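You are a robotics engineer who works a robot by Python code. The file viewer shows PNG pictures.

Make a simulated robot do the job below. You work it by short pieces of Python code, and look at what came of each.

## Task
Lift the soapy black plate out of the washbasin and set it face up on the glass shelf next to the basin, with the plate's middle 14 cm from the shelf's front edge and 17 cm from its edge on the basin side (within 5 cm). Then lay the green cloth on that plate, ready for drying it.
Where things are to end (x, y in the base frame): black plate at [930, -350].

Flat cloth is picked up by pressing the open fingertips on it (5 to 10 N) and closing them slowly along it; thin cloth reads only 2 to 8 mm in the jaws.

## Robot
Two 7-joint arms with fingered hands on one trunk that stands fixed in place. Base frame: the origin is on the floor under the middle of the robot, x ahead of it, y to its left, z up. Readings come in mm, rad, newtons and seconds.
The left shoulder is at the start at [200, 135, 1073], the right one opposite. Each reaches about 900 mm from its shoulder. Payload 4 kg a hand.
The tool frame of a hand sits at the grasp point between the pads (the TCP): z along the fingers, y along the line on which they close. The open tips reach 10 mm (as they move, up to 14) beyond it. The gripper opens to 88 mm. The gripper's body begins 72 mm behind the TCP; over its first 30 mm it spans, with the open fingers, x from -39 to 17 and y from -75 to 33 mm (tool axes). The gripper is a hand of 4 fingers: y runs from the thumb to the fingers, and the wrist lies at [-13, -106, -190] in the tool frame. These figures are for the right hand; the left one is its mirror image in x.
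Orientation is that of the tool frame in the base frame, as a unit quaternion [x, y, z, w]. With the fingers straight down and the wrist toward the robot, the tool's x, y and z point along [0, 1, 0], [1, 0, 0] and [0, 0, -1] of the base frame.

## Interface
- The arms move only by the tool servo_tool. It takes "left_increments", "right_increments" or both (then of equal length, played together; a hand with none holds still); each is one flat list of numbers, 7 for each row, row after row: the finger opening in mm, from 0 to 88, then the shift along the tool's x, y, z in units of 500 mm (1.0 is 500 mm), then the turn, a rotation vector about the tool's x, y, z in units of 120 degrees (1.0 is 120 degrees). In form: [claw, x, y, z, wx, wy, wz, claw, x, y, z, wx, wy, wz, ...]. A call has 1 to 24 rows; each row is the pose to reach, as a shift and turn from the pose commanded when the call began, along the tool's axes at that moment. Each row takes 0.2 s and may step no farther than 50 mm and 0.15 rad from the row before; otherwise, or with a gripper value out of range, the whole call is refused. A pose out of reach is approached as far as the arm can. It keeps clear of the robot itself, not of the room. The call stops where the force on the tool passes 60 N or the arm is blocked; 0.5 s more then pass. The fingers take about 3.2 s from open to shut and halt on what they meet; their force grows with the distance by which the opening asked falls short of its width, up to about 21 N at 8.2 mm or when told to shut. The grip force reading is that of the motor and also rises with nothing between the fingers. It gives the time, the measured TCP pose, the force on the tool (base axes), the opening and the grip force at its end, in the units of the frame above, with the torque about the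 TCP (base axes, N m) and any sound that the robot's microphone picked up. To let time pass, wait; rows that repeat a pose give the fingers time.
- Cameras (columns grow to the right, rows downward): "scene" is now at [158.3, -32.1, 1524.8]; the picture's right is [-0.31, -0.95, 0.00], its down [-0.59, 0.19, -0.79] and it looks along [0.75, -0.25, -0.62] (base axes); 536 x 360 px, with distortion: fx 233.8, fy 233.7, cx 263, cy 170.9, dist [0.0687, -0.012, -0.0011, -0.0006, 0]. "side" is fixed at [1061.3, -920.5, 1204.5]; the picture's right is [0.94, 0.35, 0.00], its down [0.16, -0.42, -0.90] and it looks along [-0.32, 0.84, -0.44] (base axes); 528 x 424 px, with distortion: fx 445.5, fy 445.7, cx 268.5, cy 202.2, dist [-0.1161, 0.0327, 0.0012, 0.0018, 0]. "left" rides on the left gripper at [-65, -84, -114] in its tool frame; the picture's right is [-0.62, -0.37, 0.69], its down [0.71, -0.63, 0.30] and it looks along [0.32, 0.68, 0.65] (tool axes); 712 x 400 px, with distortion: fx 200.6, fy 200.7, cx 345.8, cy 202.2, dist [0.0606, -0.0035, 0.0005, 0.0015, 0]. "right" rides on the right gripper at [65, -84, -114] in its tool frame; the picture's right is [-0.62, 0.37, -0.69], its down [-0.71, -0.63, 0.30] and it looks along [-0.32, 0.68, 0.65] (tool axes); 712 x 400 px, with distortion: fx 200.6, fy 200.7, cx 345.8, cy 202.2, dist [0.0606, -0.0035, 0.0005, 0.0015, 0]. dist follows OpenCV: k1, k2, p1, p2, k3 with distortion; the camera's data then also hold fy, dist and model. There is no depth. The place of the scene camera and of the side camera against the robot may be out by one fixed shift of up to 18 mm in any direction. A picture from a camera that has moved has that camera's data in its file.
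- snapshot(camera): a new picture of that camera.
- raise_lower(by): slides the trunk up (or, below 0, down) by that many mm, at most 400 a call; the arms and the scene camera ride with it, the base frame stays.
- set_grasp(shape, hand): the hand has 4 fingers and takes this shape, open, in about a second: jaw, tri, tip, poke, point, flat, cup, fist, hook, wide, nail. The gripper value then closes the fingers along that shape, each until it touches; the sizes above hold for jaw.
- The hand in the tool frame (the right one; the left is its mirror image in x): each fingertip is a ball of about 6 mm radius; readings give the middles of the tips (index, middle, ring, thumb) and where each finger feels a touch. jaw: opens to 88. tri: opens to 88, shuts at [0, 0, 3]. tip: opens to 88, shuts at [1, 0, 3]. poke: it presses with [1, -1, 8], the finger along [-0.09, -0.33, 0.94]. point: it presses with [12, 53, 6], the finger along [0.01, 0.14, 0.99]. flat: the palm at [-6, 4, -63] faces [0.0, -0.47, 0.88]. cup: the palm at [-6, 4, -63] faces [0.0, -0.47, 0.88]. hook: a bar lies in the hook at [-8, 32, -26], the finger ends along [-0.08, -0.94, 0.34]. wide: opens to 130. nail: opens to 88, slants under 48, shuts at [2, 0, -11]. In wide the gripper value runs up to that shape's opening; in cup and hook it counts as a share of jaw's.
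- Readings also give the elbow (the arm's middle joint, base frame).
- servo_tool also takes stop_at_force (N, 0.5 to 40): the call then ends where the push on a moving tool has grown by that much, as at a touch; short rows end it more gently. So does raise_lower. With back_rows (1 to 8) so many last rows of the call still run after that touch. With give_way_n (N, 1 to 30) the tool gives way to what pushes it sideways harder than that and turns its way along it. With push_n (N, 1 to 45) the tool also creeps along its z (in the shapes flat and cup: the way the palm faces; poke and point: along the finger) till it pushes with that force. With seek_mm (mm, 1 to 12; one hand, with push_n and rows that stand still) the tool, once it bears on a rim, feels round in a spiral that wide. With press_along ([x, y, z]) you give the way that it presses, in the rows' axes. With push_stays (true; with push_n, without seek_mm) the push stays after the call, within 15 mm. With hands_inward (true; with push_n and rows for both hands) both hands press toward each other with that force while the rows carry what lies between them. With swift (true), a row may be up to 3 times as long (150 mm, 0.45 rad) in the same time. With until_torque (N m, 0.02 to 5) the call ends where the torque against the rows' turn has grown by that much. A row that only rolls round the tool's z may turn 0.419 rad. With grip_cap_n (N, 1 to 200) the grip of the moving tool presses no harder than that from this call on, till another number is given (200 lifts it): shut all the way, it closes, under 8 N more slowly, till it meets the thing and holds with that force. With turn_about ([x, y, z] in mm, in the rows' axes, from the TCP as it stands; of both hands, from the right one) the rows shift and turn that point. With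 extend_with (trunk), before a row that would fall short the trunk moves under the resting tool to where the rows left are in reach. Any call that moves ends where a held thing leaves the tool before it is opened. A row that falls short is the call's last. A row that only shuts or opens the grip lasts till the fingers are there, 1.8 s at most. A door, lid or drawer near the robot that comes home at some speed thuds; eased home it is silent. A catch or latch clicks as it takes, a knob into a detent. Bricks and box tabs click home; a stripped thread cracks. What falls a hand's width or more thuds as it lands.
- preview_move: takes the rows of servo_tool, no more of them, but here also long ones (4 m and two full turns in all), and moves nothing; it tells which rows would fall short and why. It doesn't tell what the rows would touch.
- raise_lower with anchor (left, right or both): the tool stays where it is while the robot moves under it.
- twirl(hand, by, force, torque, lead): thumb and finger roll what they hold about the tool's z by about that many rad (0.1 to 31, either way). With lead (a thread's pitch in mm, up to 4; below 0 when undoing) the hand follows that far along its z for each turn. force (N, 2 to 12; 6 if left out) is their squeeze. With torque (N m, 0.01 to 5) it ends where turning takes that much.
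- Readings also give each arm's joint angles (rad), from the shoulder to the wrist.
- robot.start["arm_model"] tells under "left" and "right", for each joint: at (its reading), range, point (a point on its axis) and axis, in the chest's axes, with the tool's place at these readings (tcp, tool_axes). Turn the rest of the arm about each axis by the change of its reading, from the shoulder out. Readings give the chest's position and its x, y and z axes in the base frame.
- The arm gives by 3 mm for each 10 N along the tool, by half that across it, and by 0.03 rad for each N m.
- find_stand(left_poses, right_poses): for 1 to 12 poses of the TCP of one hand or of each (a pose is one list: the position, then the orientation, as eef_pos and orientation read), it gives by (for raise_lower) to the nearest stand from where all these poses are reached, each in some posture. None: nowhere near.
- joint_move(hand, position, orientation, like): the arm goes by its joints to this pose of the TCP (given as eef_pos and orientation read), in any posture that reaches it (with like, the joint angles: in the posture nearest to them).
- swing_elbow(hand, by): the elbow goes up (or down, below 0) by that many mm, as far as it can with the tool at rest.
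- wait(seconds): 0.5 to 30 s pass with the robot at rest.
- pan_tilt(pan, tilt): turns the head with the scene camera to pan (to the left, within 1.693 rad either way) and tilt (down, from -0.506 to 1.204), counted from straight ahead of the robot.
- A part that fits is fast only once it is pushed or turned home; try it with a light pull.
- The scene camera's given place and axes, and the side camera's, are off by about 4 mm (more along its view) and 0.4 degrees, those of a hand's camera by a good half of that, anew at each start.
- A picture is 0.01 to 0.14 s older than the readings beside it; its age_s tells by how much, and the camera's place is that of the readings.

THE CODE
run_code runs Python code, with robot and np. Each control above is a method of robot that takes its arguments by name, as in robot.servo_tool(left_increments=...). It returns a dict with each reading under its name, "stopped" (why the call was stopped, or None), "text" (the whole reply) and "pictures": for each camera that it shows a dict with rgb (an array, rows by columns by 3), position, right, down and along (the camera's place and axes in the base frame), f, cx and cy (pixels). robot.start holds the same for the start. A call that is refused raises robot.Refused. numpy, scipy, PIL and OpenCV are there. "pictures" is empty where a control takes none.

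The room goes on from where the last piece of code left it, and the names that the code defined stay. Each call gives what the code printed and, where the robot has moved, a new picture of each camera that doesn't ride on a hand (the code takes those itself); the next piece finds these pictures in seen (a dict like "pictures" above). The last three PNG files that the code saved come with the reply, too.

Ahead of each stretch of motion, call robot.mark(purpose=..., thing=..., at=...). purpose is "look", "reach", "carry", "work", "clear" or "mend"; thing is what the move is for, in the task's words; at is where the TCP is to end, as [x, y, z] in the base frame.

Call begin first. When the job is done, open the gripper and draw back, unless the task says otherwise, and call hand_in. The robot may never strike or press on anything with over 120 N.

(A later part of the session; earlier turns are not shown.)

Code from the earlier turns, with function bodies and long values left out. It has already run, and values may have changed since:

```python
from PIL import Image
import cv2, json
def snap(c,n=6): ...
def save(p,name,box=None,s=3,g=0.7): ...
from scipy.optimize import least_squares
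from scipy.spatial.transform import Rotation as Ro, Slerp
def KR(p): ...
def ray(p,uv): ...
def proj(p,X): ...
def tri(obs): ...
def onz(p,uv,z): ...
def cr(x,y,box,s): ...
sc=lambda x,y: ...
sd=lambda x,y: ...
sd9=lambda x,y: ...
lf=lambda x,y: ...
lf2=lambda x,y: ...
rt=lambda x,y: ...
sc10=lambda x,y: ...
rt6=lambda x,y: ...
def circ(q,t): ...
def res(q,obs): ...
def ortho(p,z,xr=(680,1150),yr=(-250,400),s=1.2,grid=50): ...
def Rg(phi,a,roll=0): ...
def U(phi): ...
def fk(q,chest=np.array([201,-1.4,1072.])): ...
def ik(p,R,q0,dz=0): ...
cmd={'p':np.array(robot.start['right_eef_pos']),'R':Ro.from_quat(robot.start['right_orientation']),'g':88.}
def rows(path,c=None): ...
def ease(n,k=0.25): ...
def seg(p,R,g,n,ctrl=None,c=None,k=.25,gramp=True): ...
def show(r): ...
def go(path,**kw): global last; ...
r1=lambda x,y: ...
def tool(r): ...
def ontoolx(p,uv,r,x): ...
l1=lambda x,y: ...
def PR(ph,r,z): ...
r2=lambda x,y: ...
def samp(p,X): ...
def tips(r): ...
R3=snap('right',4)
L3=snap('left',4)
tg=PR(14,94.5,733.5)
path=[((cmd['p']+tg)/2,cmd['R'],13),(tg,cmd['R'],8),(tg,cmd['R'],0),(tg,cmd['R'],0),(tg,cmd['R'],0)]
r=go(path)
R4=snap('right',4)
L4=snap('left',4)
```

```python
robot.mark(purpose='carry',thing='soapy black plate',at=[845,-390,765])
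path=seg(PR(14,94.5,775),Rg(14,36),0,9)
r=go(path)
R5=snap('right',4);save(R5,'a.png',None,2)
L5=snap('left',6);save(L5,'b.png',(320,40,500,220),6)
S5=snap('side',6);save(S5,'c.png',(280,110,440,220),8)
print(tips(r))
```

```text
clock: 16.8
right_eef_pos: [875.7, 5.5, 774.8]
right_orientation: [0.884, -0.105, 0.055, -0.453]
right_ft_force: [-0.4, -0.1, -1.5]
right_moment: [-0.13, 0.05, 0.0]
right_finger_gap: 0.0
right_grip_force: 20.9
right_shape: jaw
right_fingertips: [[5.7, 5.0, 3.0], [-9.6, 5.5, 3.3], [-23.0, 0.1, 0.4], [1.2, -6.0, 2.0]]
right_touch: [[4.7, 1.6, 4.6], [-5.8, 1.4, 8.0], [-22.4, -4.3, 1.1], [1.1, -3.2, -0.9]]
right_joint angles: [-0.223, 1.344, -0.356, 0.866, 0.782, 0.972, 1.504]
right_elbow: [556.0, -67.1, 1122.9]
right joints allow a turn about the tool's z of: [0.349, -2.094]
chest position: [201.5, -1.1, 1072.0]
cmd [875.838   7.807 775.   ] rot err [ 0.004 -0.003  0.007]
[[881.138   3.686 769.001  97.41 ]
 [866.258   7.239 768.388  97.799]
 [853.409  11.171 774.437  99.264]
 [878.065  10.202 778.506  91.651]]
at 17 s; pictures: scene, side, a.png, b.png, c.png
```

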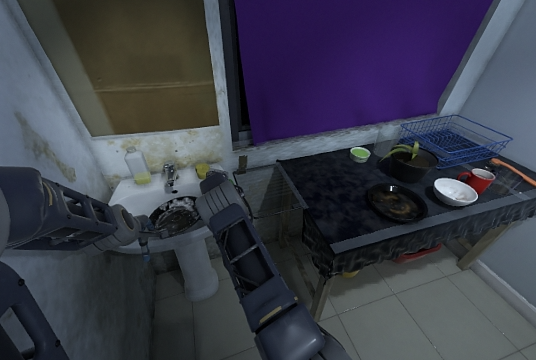

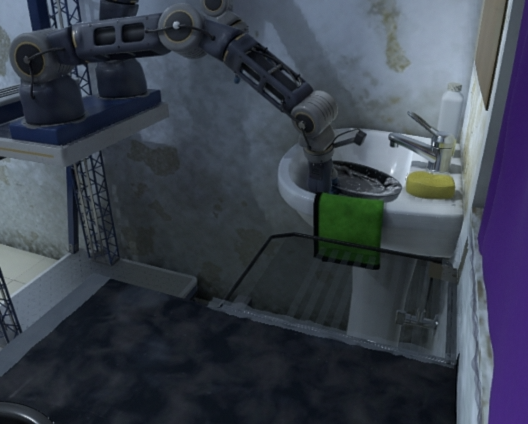

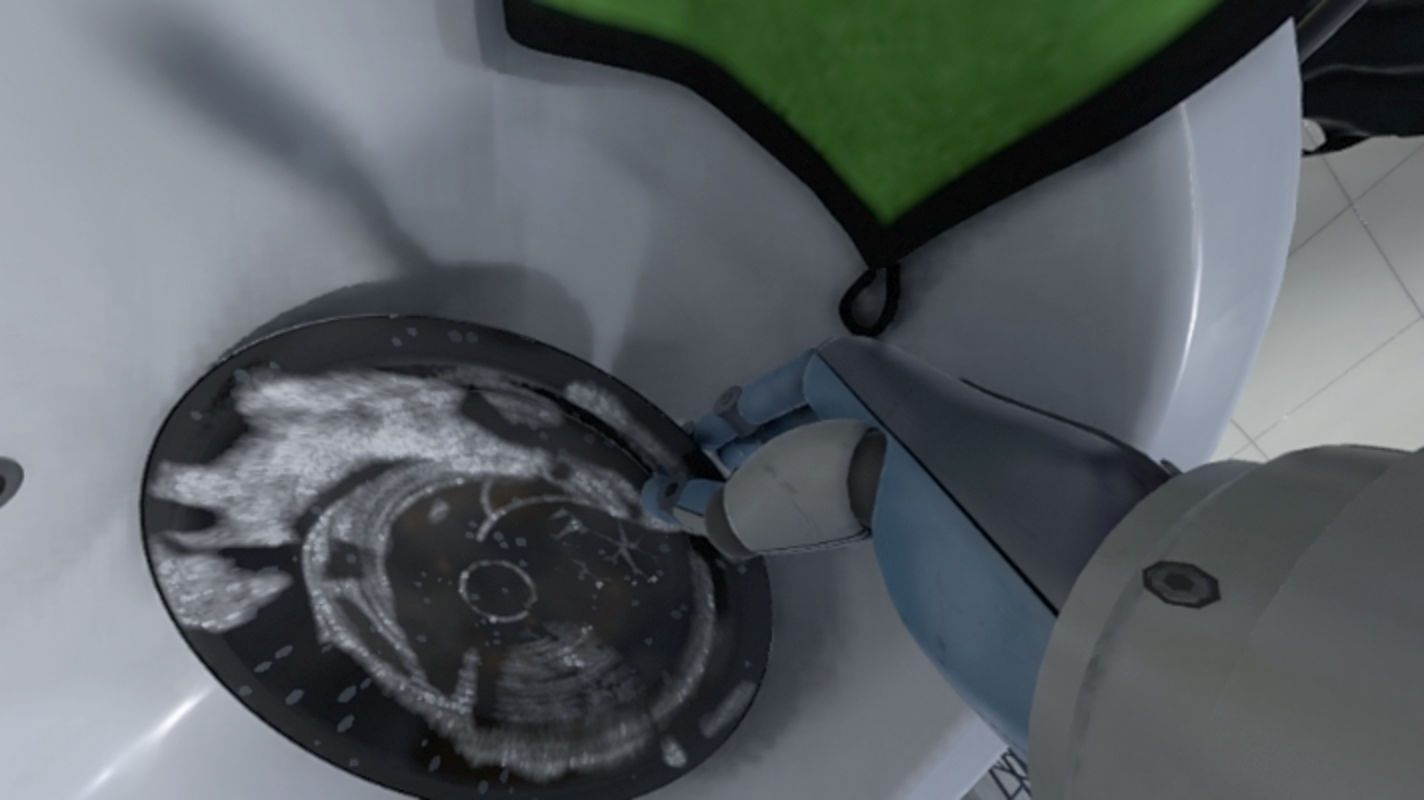

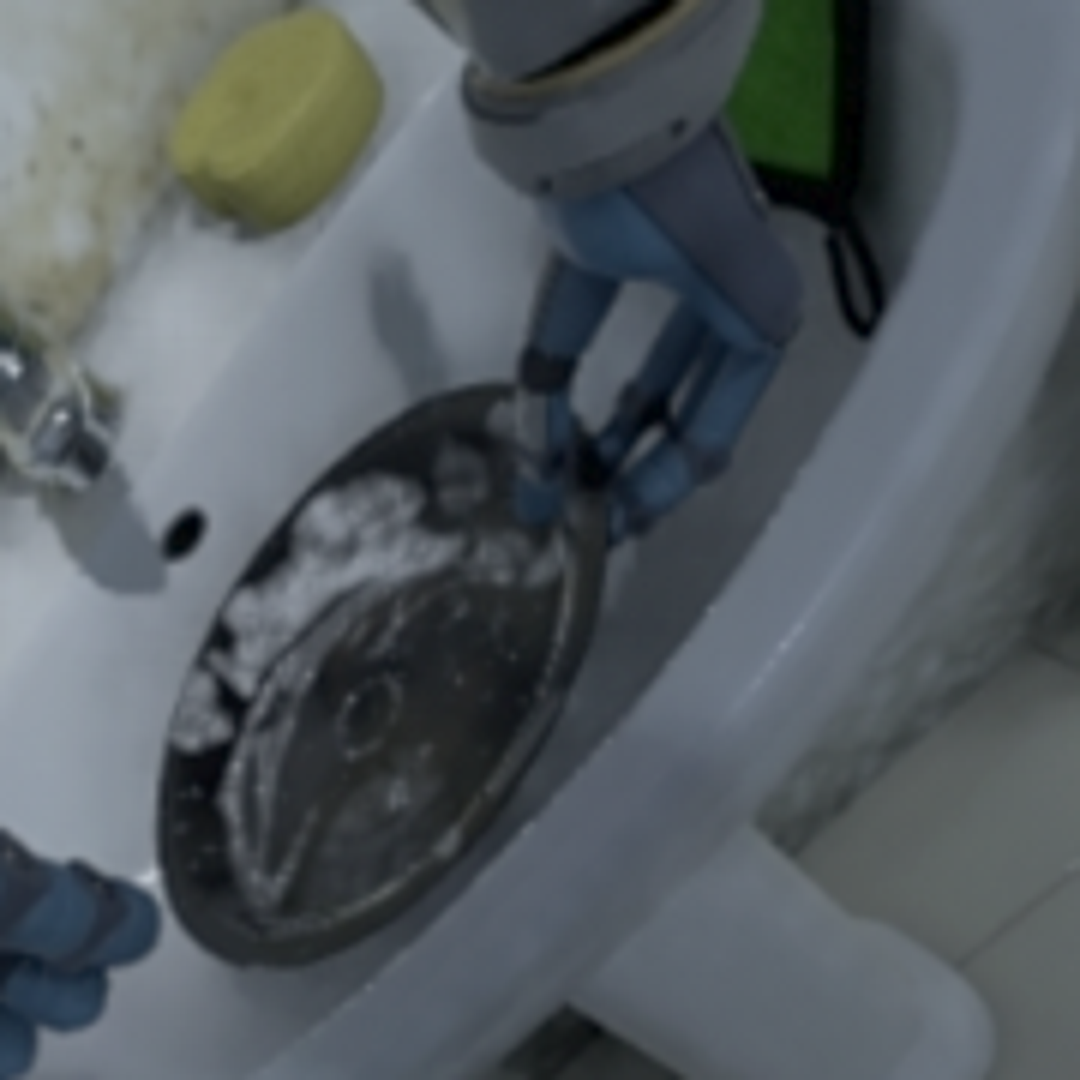

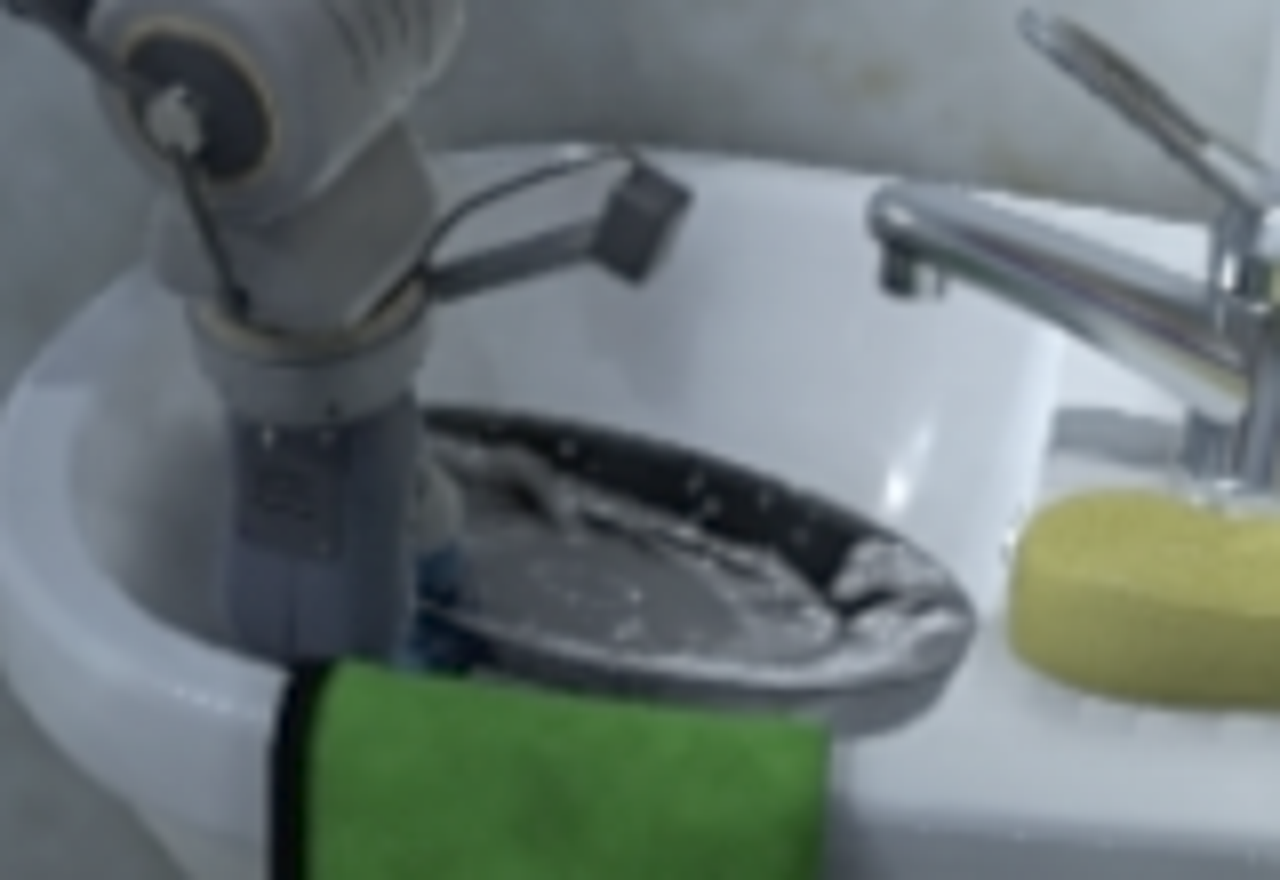

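```python
def fitplate(o,q0,r=None,rad=117):
    def f(v):
        c=v[:3];n=Ro.from_rotvec([v[3],v[4],0]).apply([0,0,1.]);out=[]
        T=circ([*c,rad,v[3],v[4]],np.linspace(0,2*np.pi,721));cache={}
        for p,uv in o:
            if id(p) not in cache: cache[id(p)]=proj(p,T)
            Uu=cache[id(p)];i=np.linalg.norm((Uu[:-1]+Uu[1:])/2-uv,axis=1).argmin()
            d=Uu[i+1]-Uu[i];d/=np.linalg.norm(d);e=uv-Uu[i];out.append(d[0]*e[1]-d[1]*e[0])
        return np.array(out)
    s=least_squares(f,q0,x_scale=[1,1,1,.01,.01]);v=s.x
    n=Ro.from_rotvec([v[3],v[4],0]).apply([0,0,1.]);print('c',v[:3],'n',n,'tilt',np.degrees(np.arccos(n[2])).round(1),'rms',s.fun.std().round(2))
    if r is not None:
        t,R=tool(r);print(' in tool c',R.inv().apply(v[:3]-t),'n',R.inv().apply(n))
    return v,n
def pts(p,l,box=(0,0),s=2): return [(p,cr(x,y,box,s)) for x,y in l]
oR=pts(R5,[(140,510),(160,425),(220,358),(300,324),(400,314),(500,328),(600,369),(680,425),(772,620),(757,700),(700,768),(360,780),(260,720),(180,630)])
oL=pts(L5,[(500,383),(420,400),(320,470),(230,590),(175,720),(157,850),(185,935),(270,967),(380,935),(480,845),(560,720),(605,580)],(320,40),6)
oS=pts(S5,[(430,408),(600,420),(750,467),(880,525),(975,620)],(280,110),8)
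v5,n5=fitplate(oR,[898,100,770,-.1,.1],last);v5,n5=fitplate(oR+oL+oS,[898,100,770,-.1,.1],last)
print(circ([*v5[:3],117,*v5[3:]],np.radians(np.arange(0,360,30))))
```

```text
c [903.855  96.493 776.223] n [0.137 0.11  0.984] tilt 10.1 rms 0.48
 in tool c [  5.957 -56.646  76.356] n [ 0.11  -0.88  -0.462]
c [903.422  96.482 775.914] n [0.131 0.107 0.985] tilt 9.8 rms 0.72
 in tool c [  5.538 -56.33   76.445] n [ 0.105 -0.879 -0.465]
[[1019.404   95.65   760.535]
 [1003.449  153.921  756.309]
 [ 960.692  196.802  757.336]
 [ 902.59   212.802  763.341]
 [ 844.71   197.634  772.715]
 [ 802.563  155.363  782.946]
 [ 787.44    97.315  791.293]
 [ 803.395   39.043  795.519]
 [ 846.152   -3.837  794.492]
 [ 904.254  -19.837  788.486]
 [ 962.134   -4.669  779.112]
 [1004.281   37.602  768.881]]
at 17 s; pictures: none, as the robot has not moved
```

```python
t,R=tool(last);ct=R.inv().apply(v5[:3]-t);nt=R.inv().apply(n5)
def hand_for(c,phi,tilt,ct_=None,nt_=None):
    ct_=ct if ct_ is None else ct_;nt_=nt if nt_ is None else nt_
    u=ct_-nt_*(ct_@nt_);u/=np.linalg.norm(u);A=np.c_[u,np.cross(nt_,u),nt_]
    tl=np.radians(tilt);n=U(phi)*np.sin(tl)+[0,0,np.cos(tl)];w=U(phi)*np.cos(tl)-[0,0,np.sin(tl)]
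    R=Ro.from_matrix(np.c_[w,np.cross(n,w),n]@A.T);return np.array(c,float)-R.apply(ct_),R
p,R=hand_for([880,84,822],22,5);print(p,R.apply([0,0,1]))
path=seg(p,R,0,10,ctrl=[868,4,803])
print(robot.preview_move(right_increments=rows(path))['text'])
r=go(path)
R6=snap('right',4)
def overlay(p,c,n,name,box=None,s=2):
    ax=np.cross([0,0,1.],n);ax=ax/max(1e-9,np.linalg.norm(ax))*np.arccos(n[2])
    uv=proj(p,circ([*c,117,ax[0],ax[1]],np.linspace(0,2*np.pi,60)));save(p,name,box,s);im=np.array(Image.open(name));b=np.array(box[:2]) if box else np.zeros(2)
    for q in (uv-b+.5)*s-.5: cv2.circle(im,(int(q[0]),int(q[1])),2,(255,0,0),-1)
    Image.fromarray(im).save(name)
t,R=tool(r);overlay(R6,t+R.apply(ct),R.apply(nt),'a.png')
L6=snap('left',6);overlay(L6,t+R.apply(ct),R.apply(nt),'b.png',(290,20,490,220),5)
S6=snap('side',6);overlay(S6,t+R.apply(ct),R.apply(nt),'c.png',(270,100,440,220),7)
```

```text
[844.445  -4.001 815.73 ] [ 0.325  0.776 -0.541]
every row is in reach
right fingertips at the last pose, as now bent (base frame): [[849.0, -8.0, 810.0], [836.0, -4.0, 809.0], [822.0, 1.0, 813.0], [846.0, -2.0, 819.0]]
clock: 19.3
right_eef_pos: [844.2, -5.4, 815.5]
right_orientation: [0.869, -0.116, 0.123, -0.466]
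right_ft_force: [0.4, 1.3, -1.6]
right_moment: [-0.14, 0.06, 0.01]
right_finger_gap: 0.0
right_grip_force: 21.2
right_shape: jaw
right_fingertips: [[5.7, 5.0, 3.0], [-9.6, 5.5, 3.3], [-23.0, 0.1, 0.4], [1.2, -6.0, 2.0]]
right_touch: [[5.5, 2.7, 3.6], [-6.4, 2.3, 7.8], [-21.3, -3.9, 1.3], [0.9, -3.0, -1.0]]
right_joint angles: [-0.232, 1.089, -0.276, 1.318, 0.892, 0.686, 1.318]
right_elbow: [530.4, -67.2, 1210.0]
right joints allow a turn about the tool's z of: [1.222, -0.524]
chest position: [201.4, -1.1, 1072.0]
cmd [844.445  -4.001 815.73 ] rot err [ 0.003 -0.007  0.009]
at 19 s; pictures: scene, side, a.png, b.png, c.png
```

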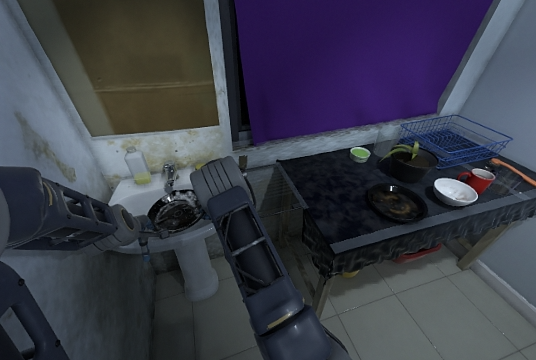

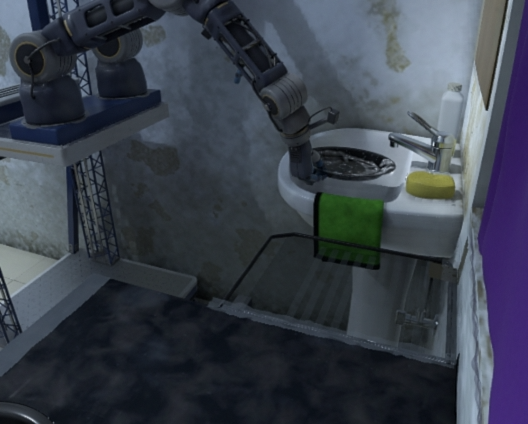

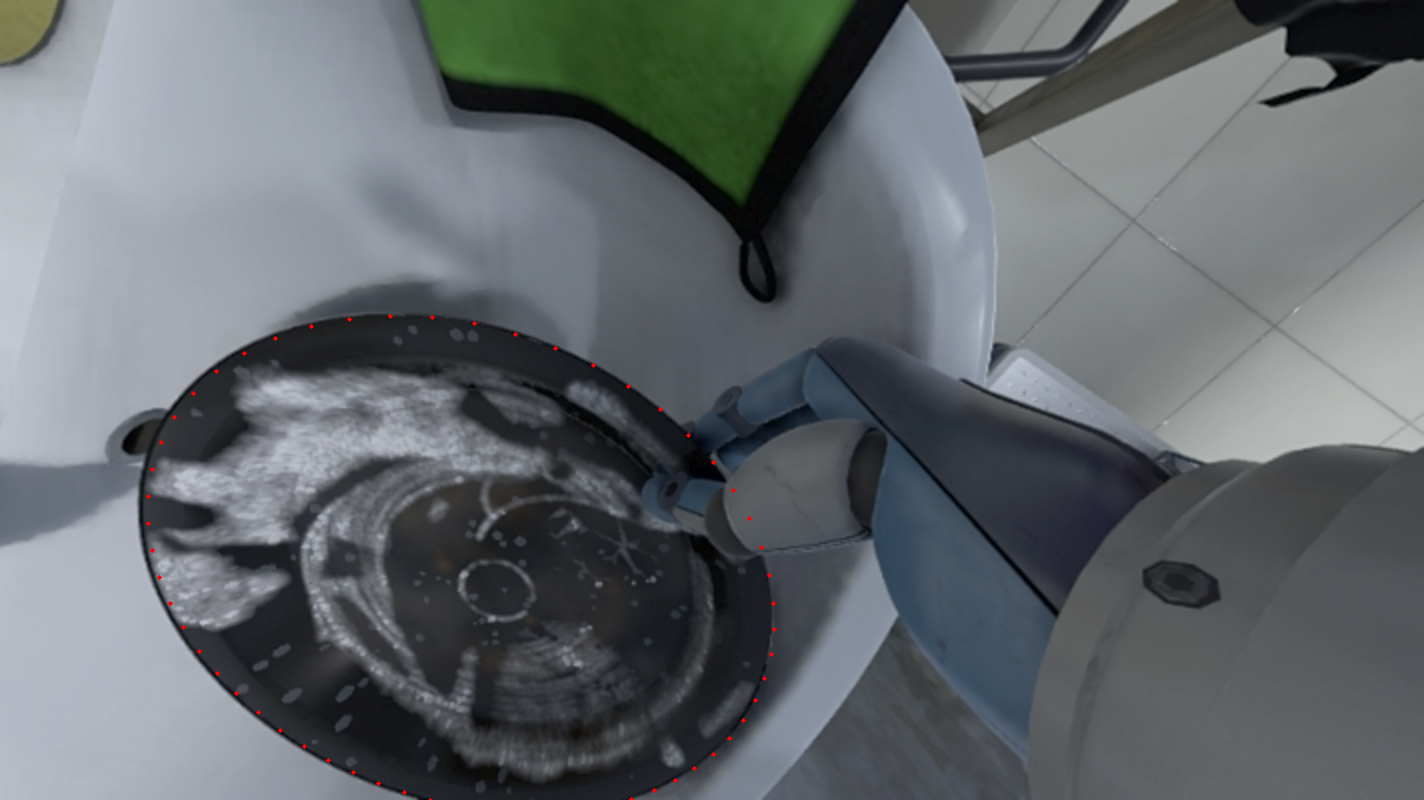

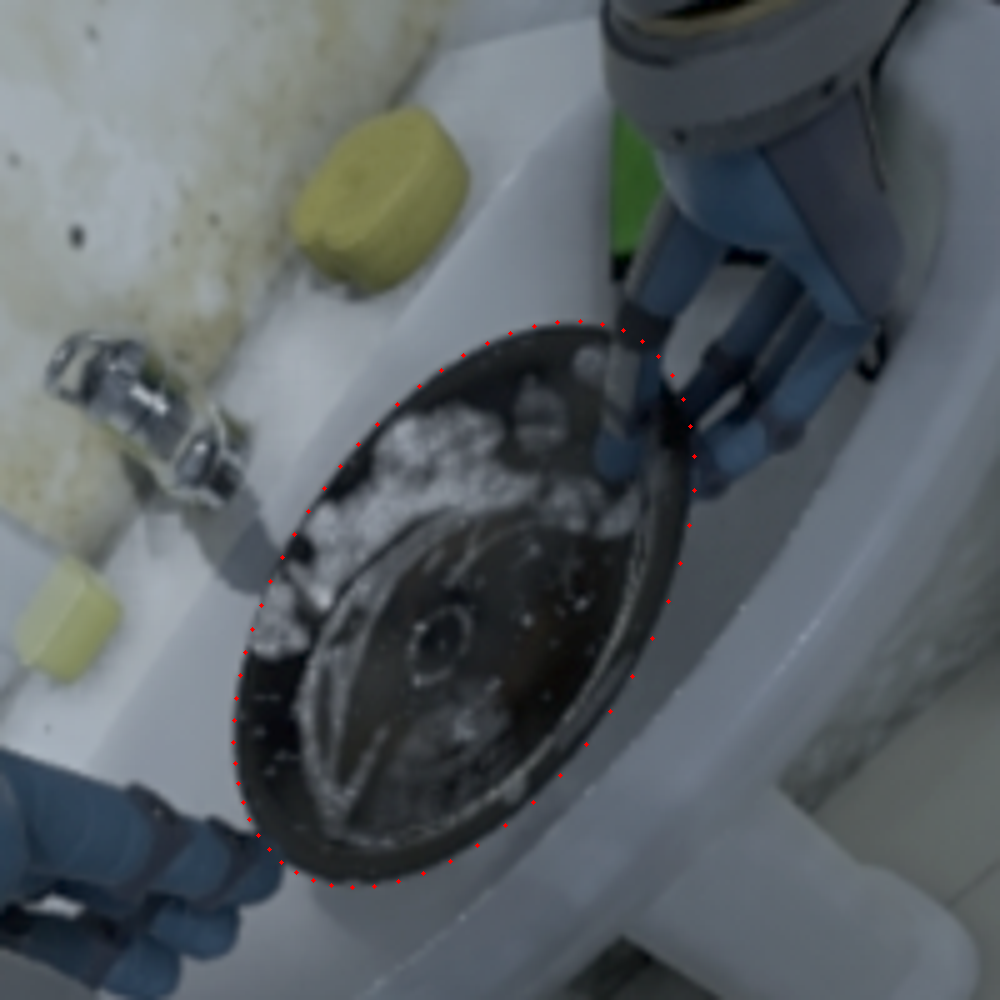

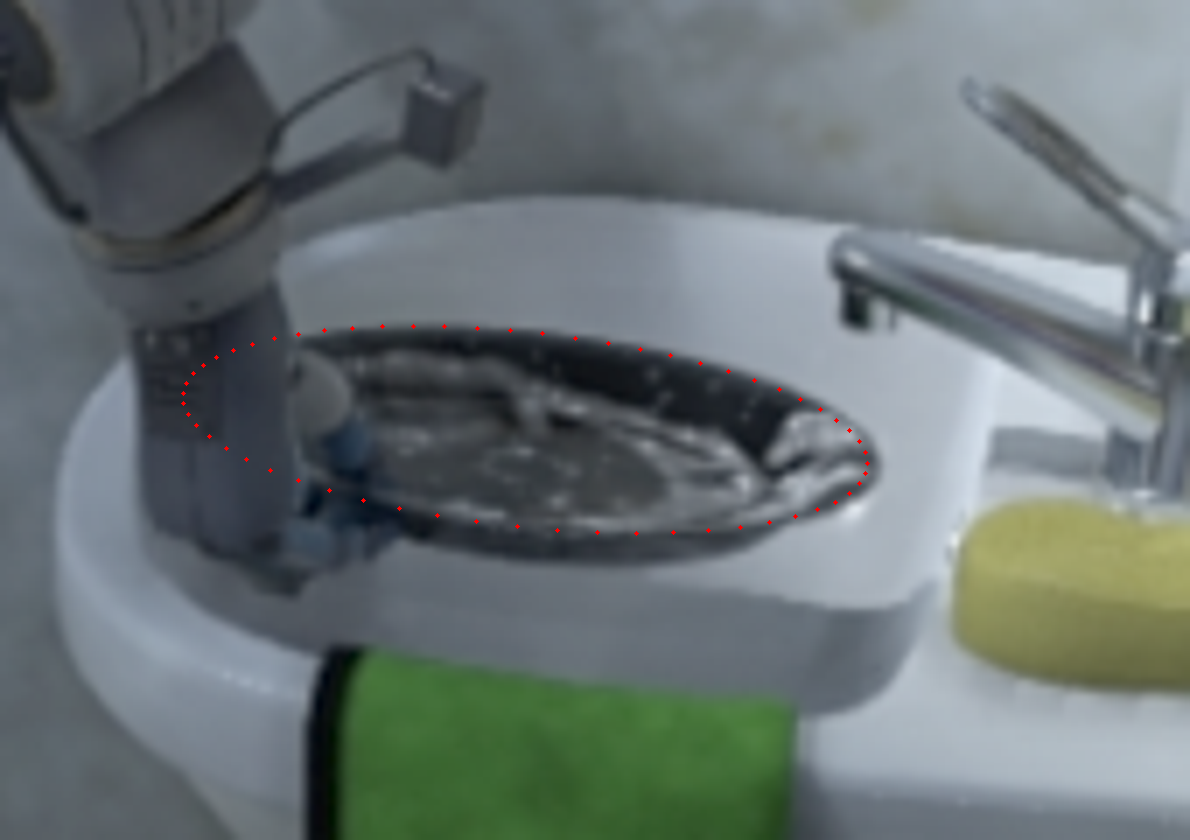

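```python
from scipy.interpolate import CubicSpline, PchipInterpolator
def spline(W,n,k=.3):
    W=np.array(W,float);d=np.r_[0,np.cumsum(np.linalg.norm(np.diff(W[:,:3],axis=0),axis=1))]
    return CubicSpline(d/d[-1],W,bc_type='natural')(np.clip(ease(n,k),0,1))
W=spline([[880,84,822,22,5],[853,66,851,24,5],[838,18,881,28,5],[850,-100,897,38,5],[897,-255,888,52,5],[927,-335,853,60,5],[932,-347,806,62,5]],24,.35)
path=[(*hand_for(w[:3],w[3],w[4]),0) for w in W]
for w,(p,R,g) in zip(W,path):
    n=R.apply(nt);ax=np.cross([0,0,1.],n);T=circ([*w[:3],119,ax[0],ax[1]],np.linspace(0,6.3,100))
    print(w.round(0),p.round(0),'spout',min(np.linalg.norm(T-[980,102,882],axis=1).min()-13,np.linalg.norm(T-[989,102,870],axis=1).min()-13).round(0))
pv=robot.preview_move(right_increments=rows(path))['text'];print(pv)
if pv.startswith('every row'):
    robot.mark(purpose='carry',thing='soapy black plate',at=[float(path[-1][0][0]),float(path[-1][0][1]),767])
    r=go(path)
    t,R=tool(r);R7=snap('right',4);overlay(R7,t+R.apply(ct),R.apply(nt),'a.png')
    S7=snap('side',6);overlay(S7,t+R.apply(ct),R.apply(nt),'c.png',(180,170,460,370),5)
```

```text
[879.  83. 823.  22.   5.] [843.  -5. 817.] spout 39.0
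[875.  81. 827.  22.   5.] [838.  -6. 821.] spout 35.0
[868.  78. 834.  23.   5.] [831. -10. 828.] spout 29.0
[859.  72. 844.  23.   5.] [821. -15. 837.] spout 23.0
[850.  62. 855.  24.   5.] [811. -24. 849.] spout 21.0
[843.  45. 867.  26.   5.] [801. -40. 861.] spout 24.0
[838.  22. 879.  28.   5.] [794. -62. 873.] spout 32.0
[837.  -7. 889.  30.   5.] [790. -89. 883.] spout 48.0
[840. -41. 894.  33.   5.] [ 788. -120.  888.] spout 69.0
[845. -74. 897.  36.   5.] [ 789. -151.  890.] spout 91.0
[ 852. -107.  897.   39.    5.] [ 792. -181.  891.] spout 114.0
[ 860. -139.  897.   41.    5.] [ 797. -210.  891.] spout 138.0
[ 868. -170.  896.   44.    5.] [ 802. -238.  890.] spout 163.0
[ 878. -202.  894.   47.    5.] [ 809. -266.  888.] spout 189.0
[ 890. -234.  891.   50.    5.] [ 817. -295.  884.] spout 217.0
[ 902. -268.  886.   53.    5.] [ 826. -325.  880.] spout 247.0
[ 913. -298.  879.   56.    5.] [ 834. -351.  872.] spout 274.0
[ 921. -321.  868.   58.    5.] [ 841. -370.  862.] spout 296.0
[ 927. -334.  854.   60.    5.] [ 845. -382.  848.] spout 310.0
[ 929. -341.  839.   61.    5.] [ 847. -387.  832.] spout 317.0
[ 931. -344.  825.   61.    5.] [ 847. -390.  819.] spout 322.0
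[ 932. -346.  814.   62.    5.] [ 848. -391.  808.] spout 325.0
[ 932. -347.  808.   62.    5.] [ 848. -391.  802.] spout 327.0
[ 932. -347.  806.   62.    5.] [ 848. -392.  800.] spout 328.0
every row is in reach
right fingertips at the last pose, as now bent (base frame): [[853.0, -398.0, 792.0], [846.0, -387.0, 791.0], [838.0, -374.0, 795.0], [855.0, -392.0, 801.0]]
clock: 24.3
right_eef_pos: [850.5, -394.8, 797.2]
right_orientation: [0.775, -0.407, 0.273, -0.398]
right_ft_force: [-0.3, -0.6, -1.6]
right_moment: [-0.08, 0.13, -0.01]
right_finger_gap: 0.0
right_grip_force: 20.8
right_shape: jaw
right_fingertips: [[5.7, 5.0, 3.0], [-9.6, 5.5, 3.3], [-22.9, 0.9, 0.1], [1.2, -6.0, 2.0]]
right_touch: [[5.2, 1.5, 4.4], [-6.0, 2.7, 7.5], [-21.5, -4.4, 2.1], [1.8, -2.6, -0.7]]
right_joint angles: [0.276, 1.241, -0.433, 1.091, 0.993, 0.778, 1.496]
right_elbow: [529.3, -247.2, 1156.4]
right joints allow a turn about the tool's z of: [0.698, -0.524]
chest position: [201.4, -1.5, 1071.8]
cmd [ 848.198 -391.558  799.73 ] rot err [ 0.005 -0.006  0.009]
at 24 s; pictures: scene, side, a.png, c.png
```

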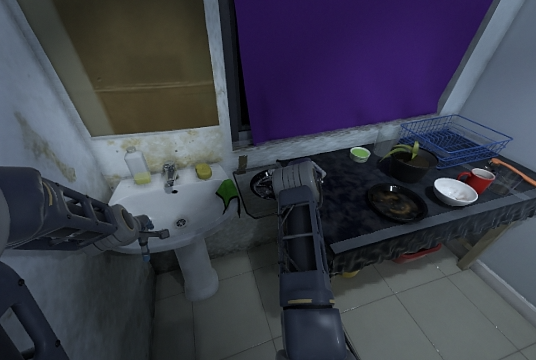

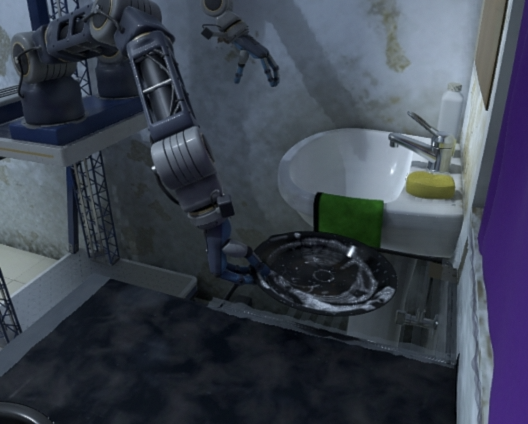

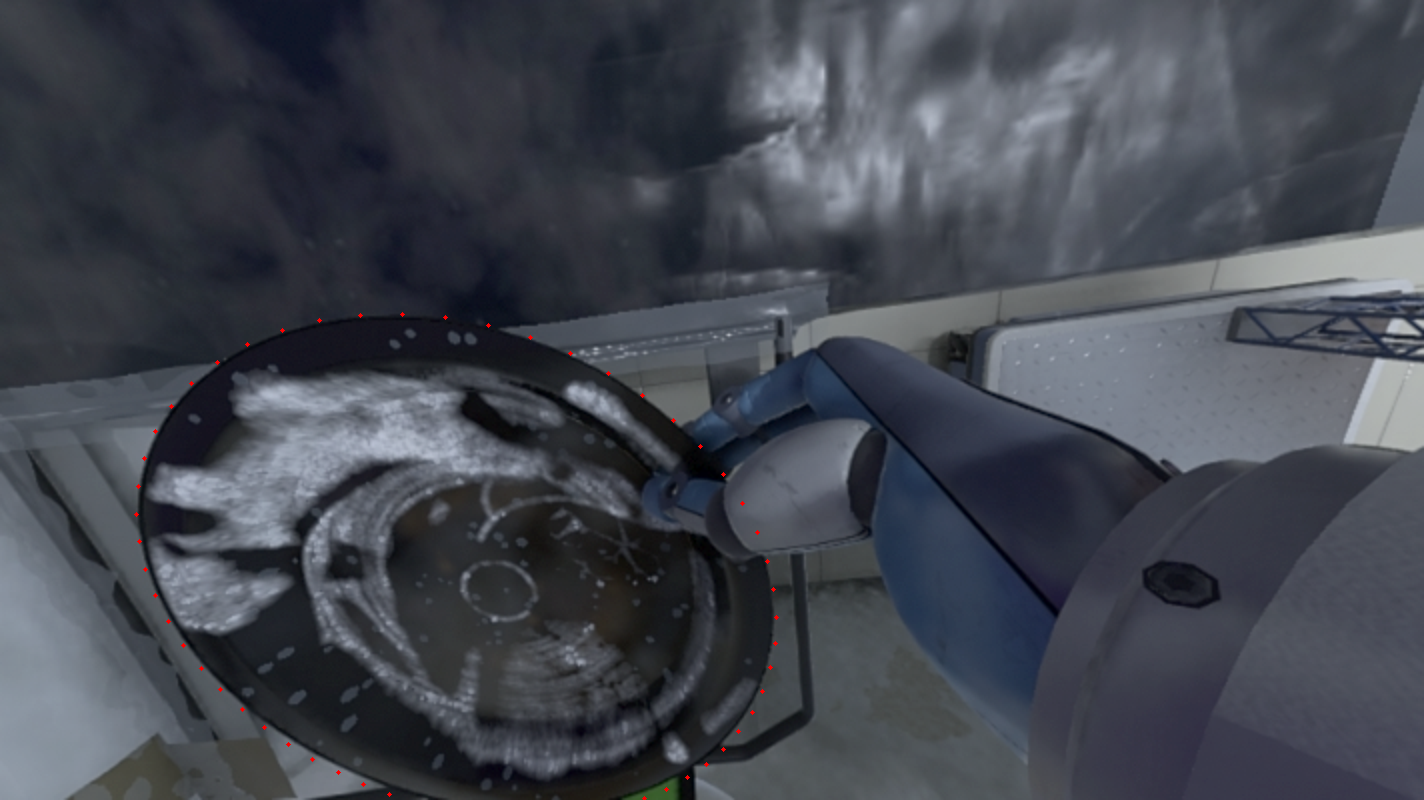

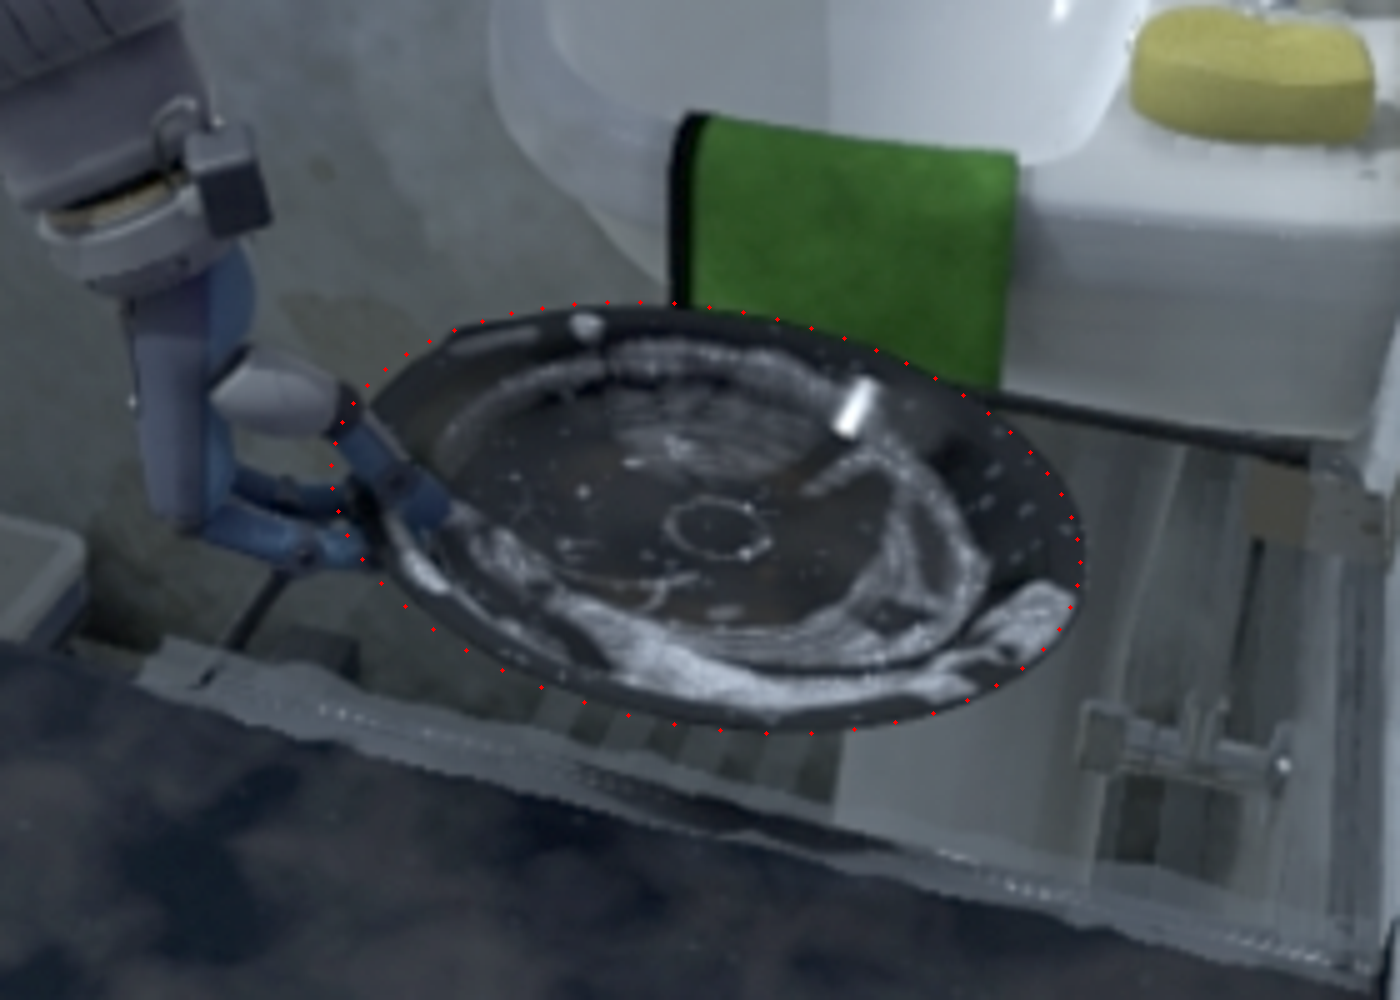

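```python
r7=lambda x,y:(R7,cr(x,y,(0,0),2)); s7=lambda x,y:(S7,cr(x,y,(180,170),5))
print(tri([r7(809,717),rt6(513,715),r1(755,190)]));print(tri([r7(830,283),s7(138,687)]));print(tri([r7(783,320),s7(200,685)]))
ax=np.cross([0,0,1.],U(62))
Rp=Ro.from_rotvec(ax*np.radians(7))*cmd['R']
tg=np.array([847.5,-391.,761])
robot.mark(purpose='carry',thing='soapy black plate',at=[848,-392,766])
n=12;sl=Slerp([0,1],Ro.concatenate([cmd['R'],Rp]));ts=np.cumsum([3,5,5,5,4,3,3,2.5,2,2,2,2]);ts=ts/ts[-1]
path=[(cmd['p']+(tg-cmd['p'])*t,sl(min(1,t/.85)),0) for t in ts]
r=go(path,stop_at_force=4)
print(tips(r))
t,R=tool(r);R8=snap('right',4);overlay(R8,t+R.apply(ct),R.apply(nt),'a.png')
S8=snap('side',6);overlay(S8,np.array([934,-349,779]),np.array([0,0,1.]),'c.png',(180,170,460,370),5)
```

```text
(array([ 797.087, -211.857,  753.725]), [[-0.8, -0.0], [0.6, 0.2], [0.5, 1.2]])
(array([ 782.659, -455.643,  763.465]), [[-5.0, 2.0], [-2.4, -0.7]])
(array([ 799.055, -443.31 ,  758.628]), [[-2.5, 1.3], [-1.4, -0.2]])
clock: 26.5
right_eef_pos: [849.3, -391.9, 771.2]
right_orientation: [0.796, -0.418, 0.246, -0.362]
right_ft_force: [-0.2, -0.3, 0.2]
right_moment: [-0.02, 0.05, 0.0]
right_finger_gap: 0.0
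right_grip_force: 20.6
right_shape: jaw
right_fingertips: [[5.7, 5.0, 3.0], [-9.2, 3.7, 2.2], [-24.6, 0.0, -1.2], [1.6, -4.8, 2.8]]
right_touch: [[4.4, 2.2, 4.4], [-7.5, 0.6, 3.7], [-21.4, -4.6, 1.0], [0.9, -2.7, 1.6]]
right_joint angles: [0.234, 1.319, -0.506, 0.995, 0.918, 0.827, 1.623]
right_elbow: [543.4, -234.7, 1130.5]
right joints allow a turn about the tool's z of: [0.524, -3.316]
chest position: [201.4, -1.4, 1071.8]
stopped in row 9 (right hand): the force on the tool changed by as much as was asked; the commanded pose now lies on the row's line, as far along as the tool got
cmd [ 849.3 -391.9  771.2] rot err [0. 0. 0.]
[[ 851.964 -397.539  765.947  499.231]
 [ 844.153 -384.76   766.131  487.322]
 [ 835.442 -371.591  769.751  475.319]
 [ 854.431 -390.348  773.369  491.844]]
at 27 s; pictures: scene, side, a.png, c.png
```

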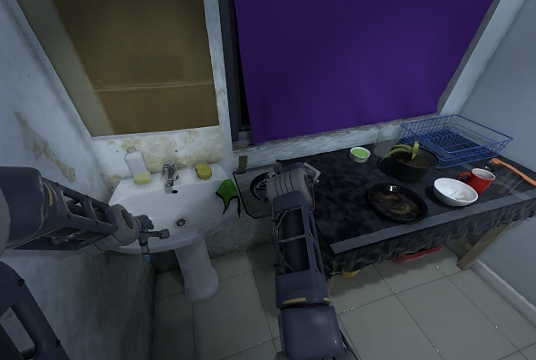

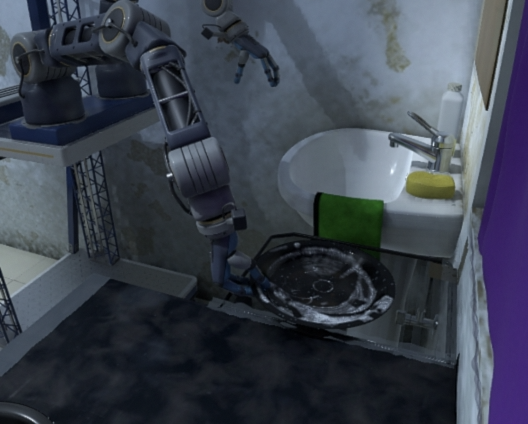

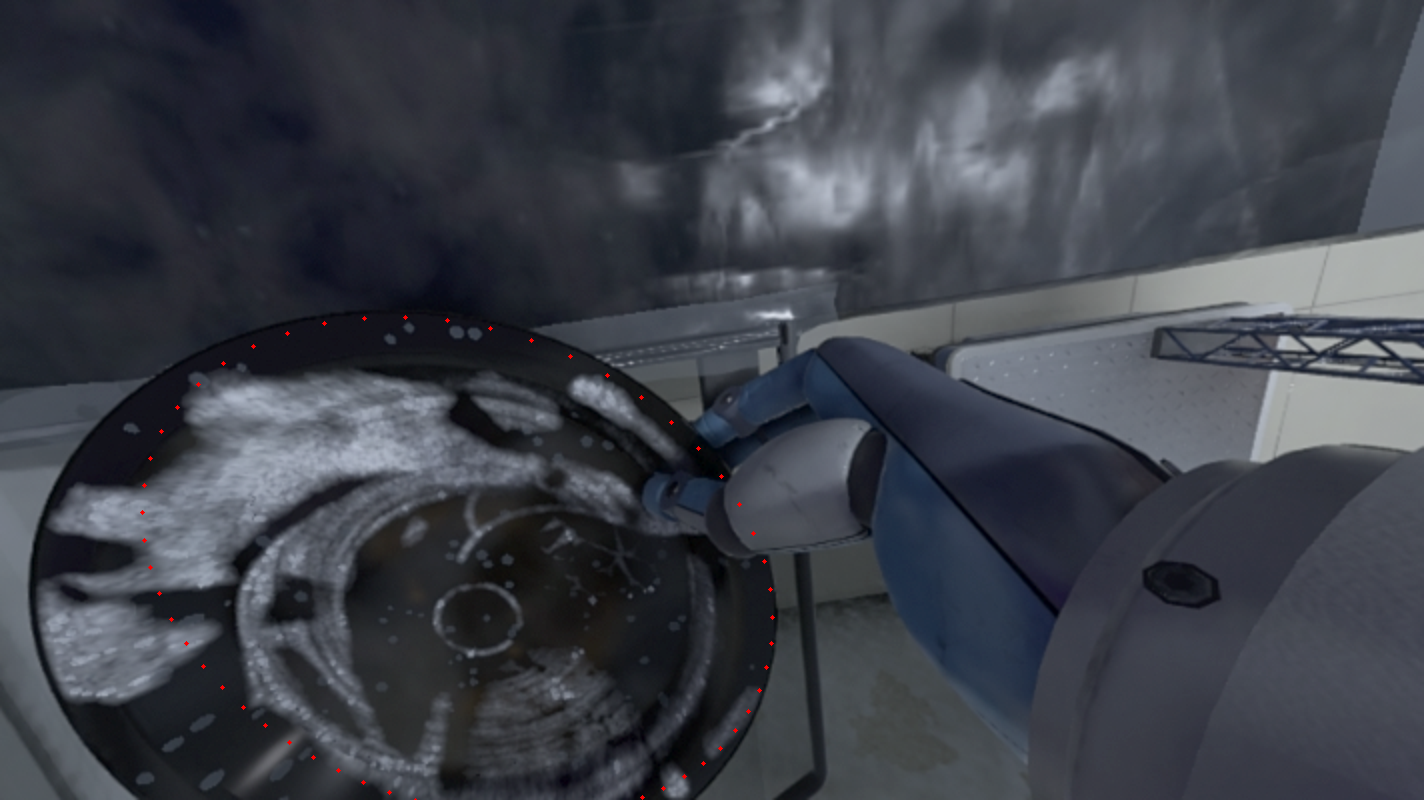

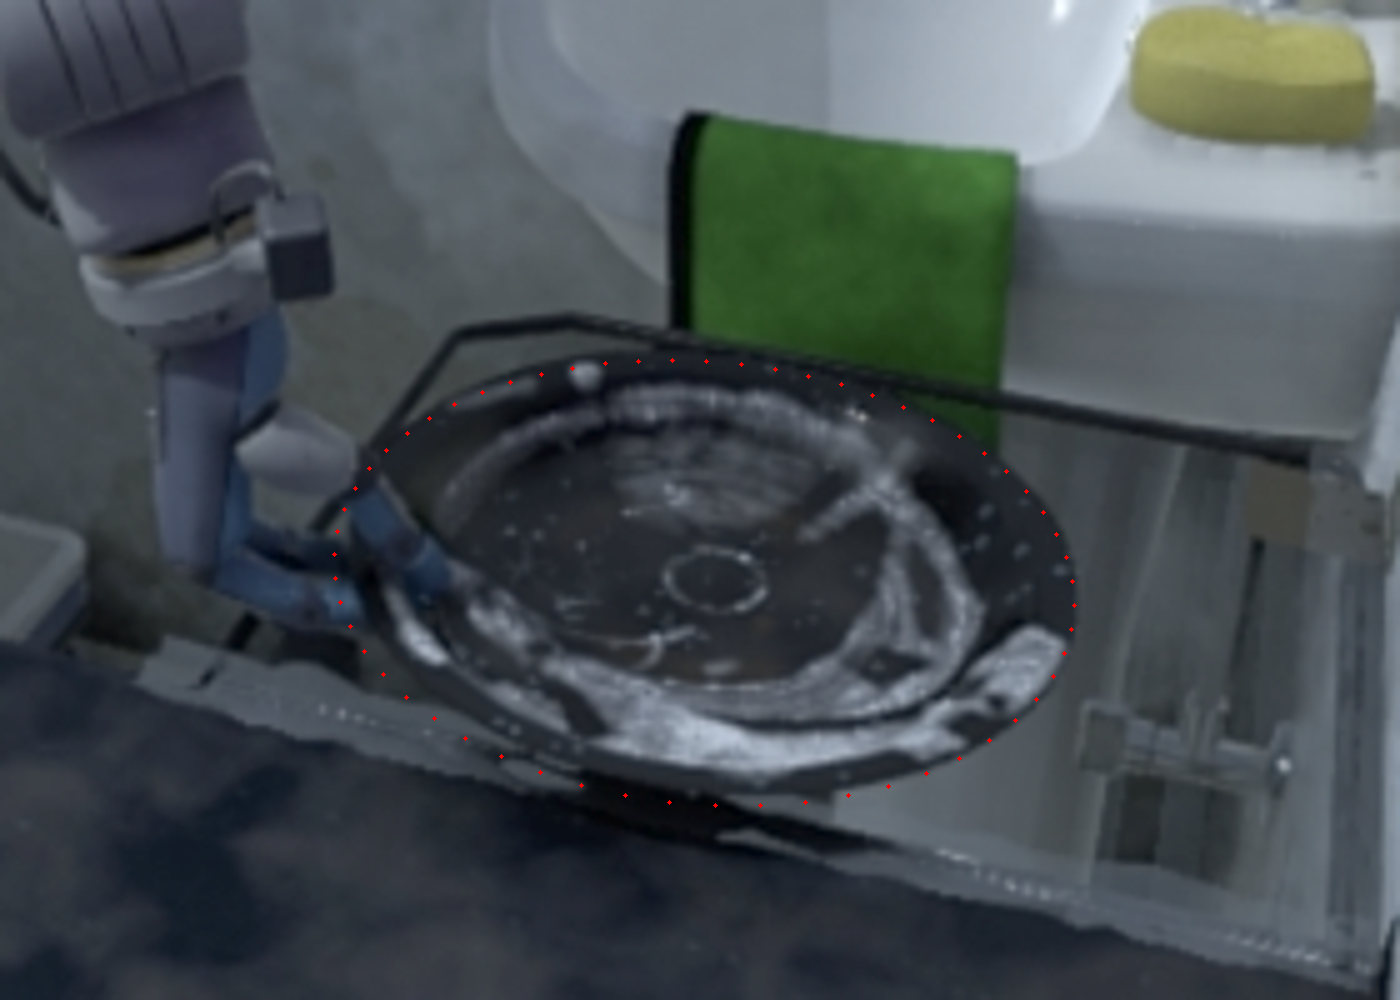

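```python
oR=pts(R8,[(30,590),(55,490),(130,397),(250,333),(400,309),(520,324),(610,365),(690,425),(777,620),(762,710),(722,780),(100,770),(48,680)])
oS=pts(S8,[(660,350),(800,362),(1010,490),(1077,600),(1040,700),(900,778),(760,795),(600,775),(470,718),(390,440),(500,378)],(180,170),5)
v8,n8=fitplate(oR,[934,-349,780,0,0],last);v8,n8=fitplate(oR+oS,[934,-349,780,0,0],last)
```

```text
c [ 932.493 -348.152  784.047] n [ 0.032 -0.014  0.999] tilt 2.0 rms 0.54
 in tool c [  8.284 -67.586  66.056] n [ 0.118 -0.792 -0.6  ]
c [ 932.648 -348.016  783.462] n [ 0.029 -0.008  1.   ] tilt 1.7 rms 1.27
 in tool c [  8.2   -67.257  66.574] n [ 0.111 -0.793 -0.599]
at 27 s; pictures: none, as the robot has not moved
```

```python
C=np.array([932.6,-348,783.])
p0=cmd['p'].copy();R0=cmd['R'];u=-U(62);Z=np.array([0,0,1.])
end=p0+u*52+Z*45
robot.mark(purpose='clear',thing='soapy black plate',at=end.tolist())
def Rt(d): return Ro.from_rotvec(ax*np.radians(d))*R0
path=[(p0,R0,9),(p0+u*1.5+Z*2,Rt(1),13),(p0+u*5+Z*5.5,Rt(2),17),(p0+u*11+Z*9,Rt(3),21),(p0+u*19+Z*13,Rt(3),25),(p0+u*29+Z*18,Rt(3),29),(p0+u*41+Z*28,Rt(4),33),(end,Rt(6),37)]
r=go(path)
S9=snap('side',6);overlay(S9,C,np.array([0,0,1.]),'c.png',(180,170,460,370),5)
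R9=snap('right',4);overlay(R9,C,np.array([0,0,1.]),'a.png')
```

```text
clock: 29.4
right_eef_pos: [804.4, -418.6, 817.5]
right_orientation: [0.817, -0.43, 0.217, -0.317]
right_ft_force: [-0.4, 0.6, 1.0]
right_moment: [0.03, -0.01, 0.0]
right_finger_gap: 37.1
right_grip_force: 0.2
right_shape: jaw
right_fingertips: [[5.4, 23.1, 3.5], [-10.1, 24.8, 3.0], [-23.8, 23.6, 0.7], [-0.2, -25.9, 2.5]]
right_joint angles: [0.208, 1.189, -0.585, 1.15, 0.826, 0.888, 1.614]
right_elbow: [533.7, -227.0, 1180.3]
right joints allow a turn about the tool's z of: [0.873, -3.84]
chest position: [201.3, -1.4, 1071.8]
cmd [ 803.387 -416.313  816.2  ] rot err [-0.008  0.01  -0.003]
at 29 s; pictures: scene, side, c.png, a.png
```

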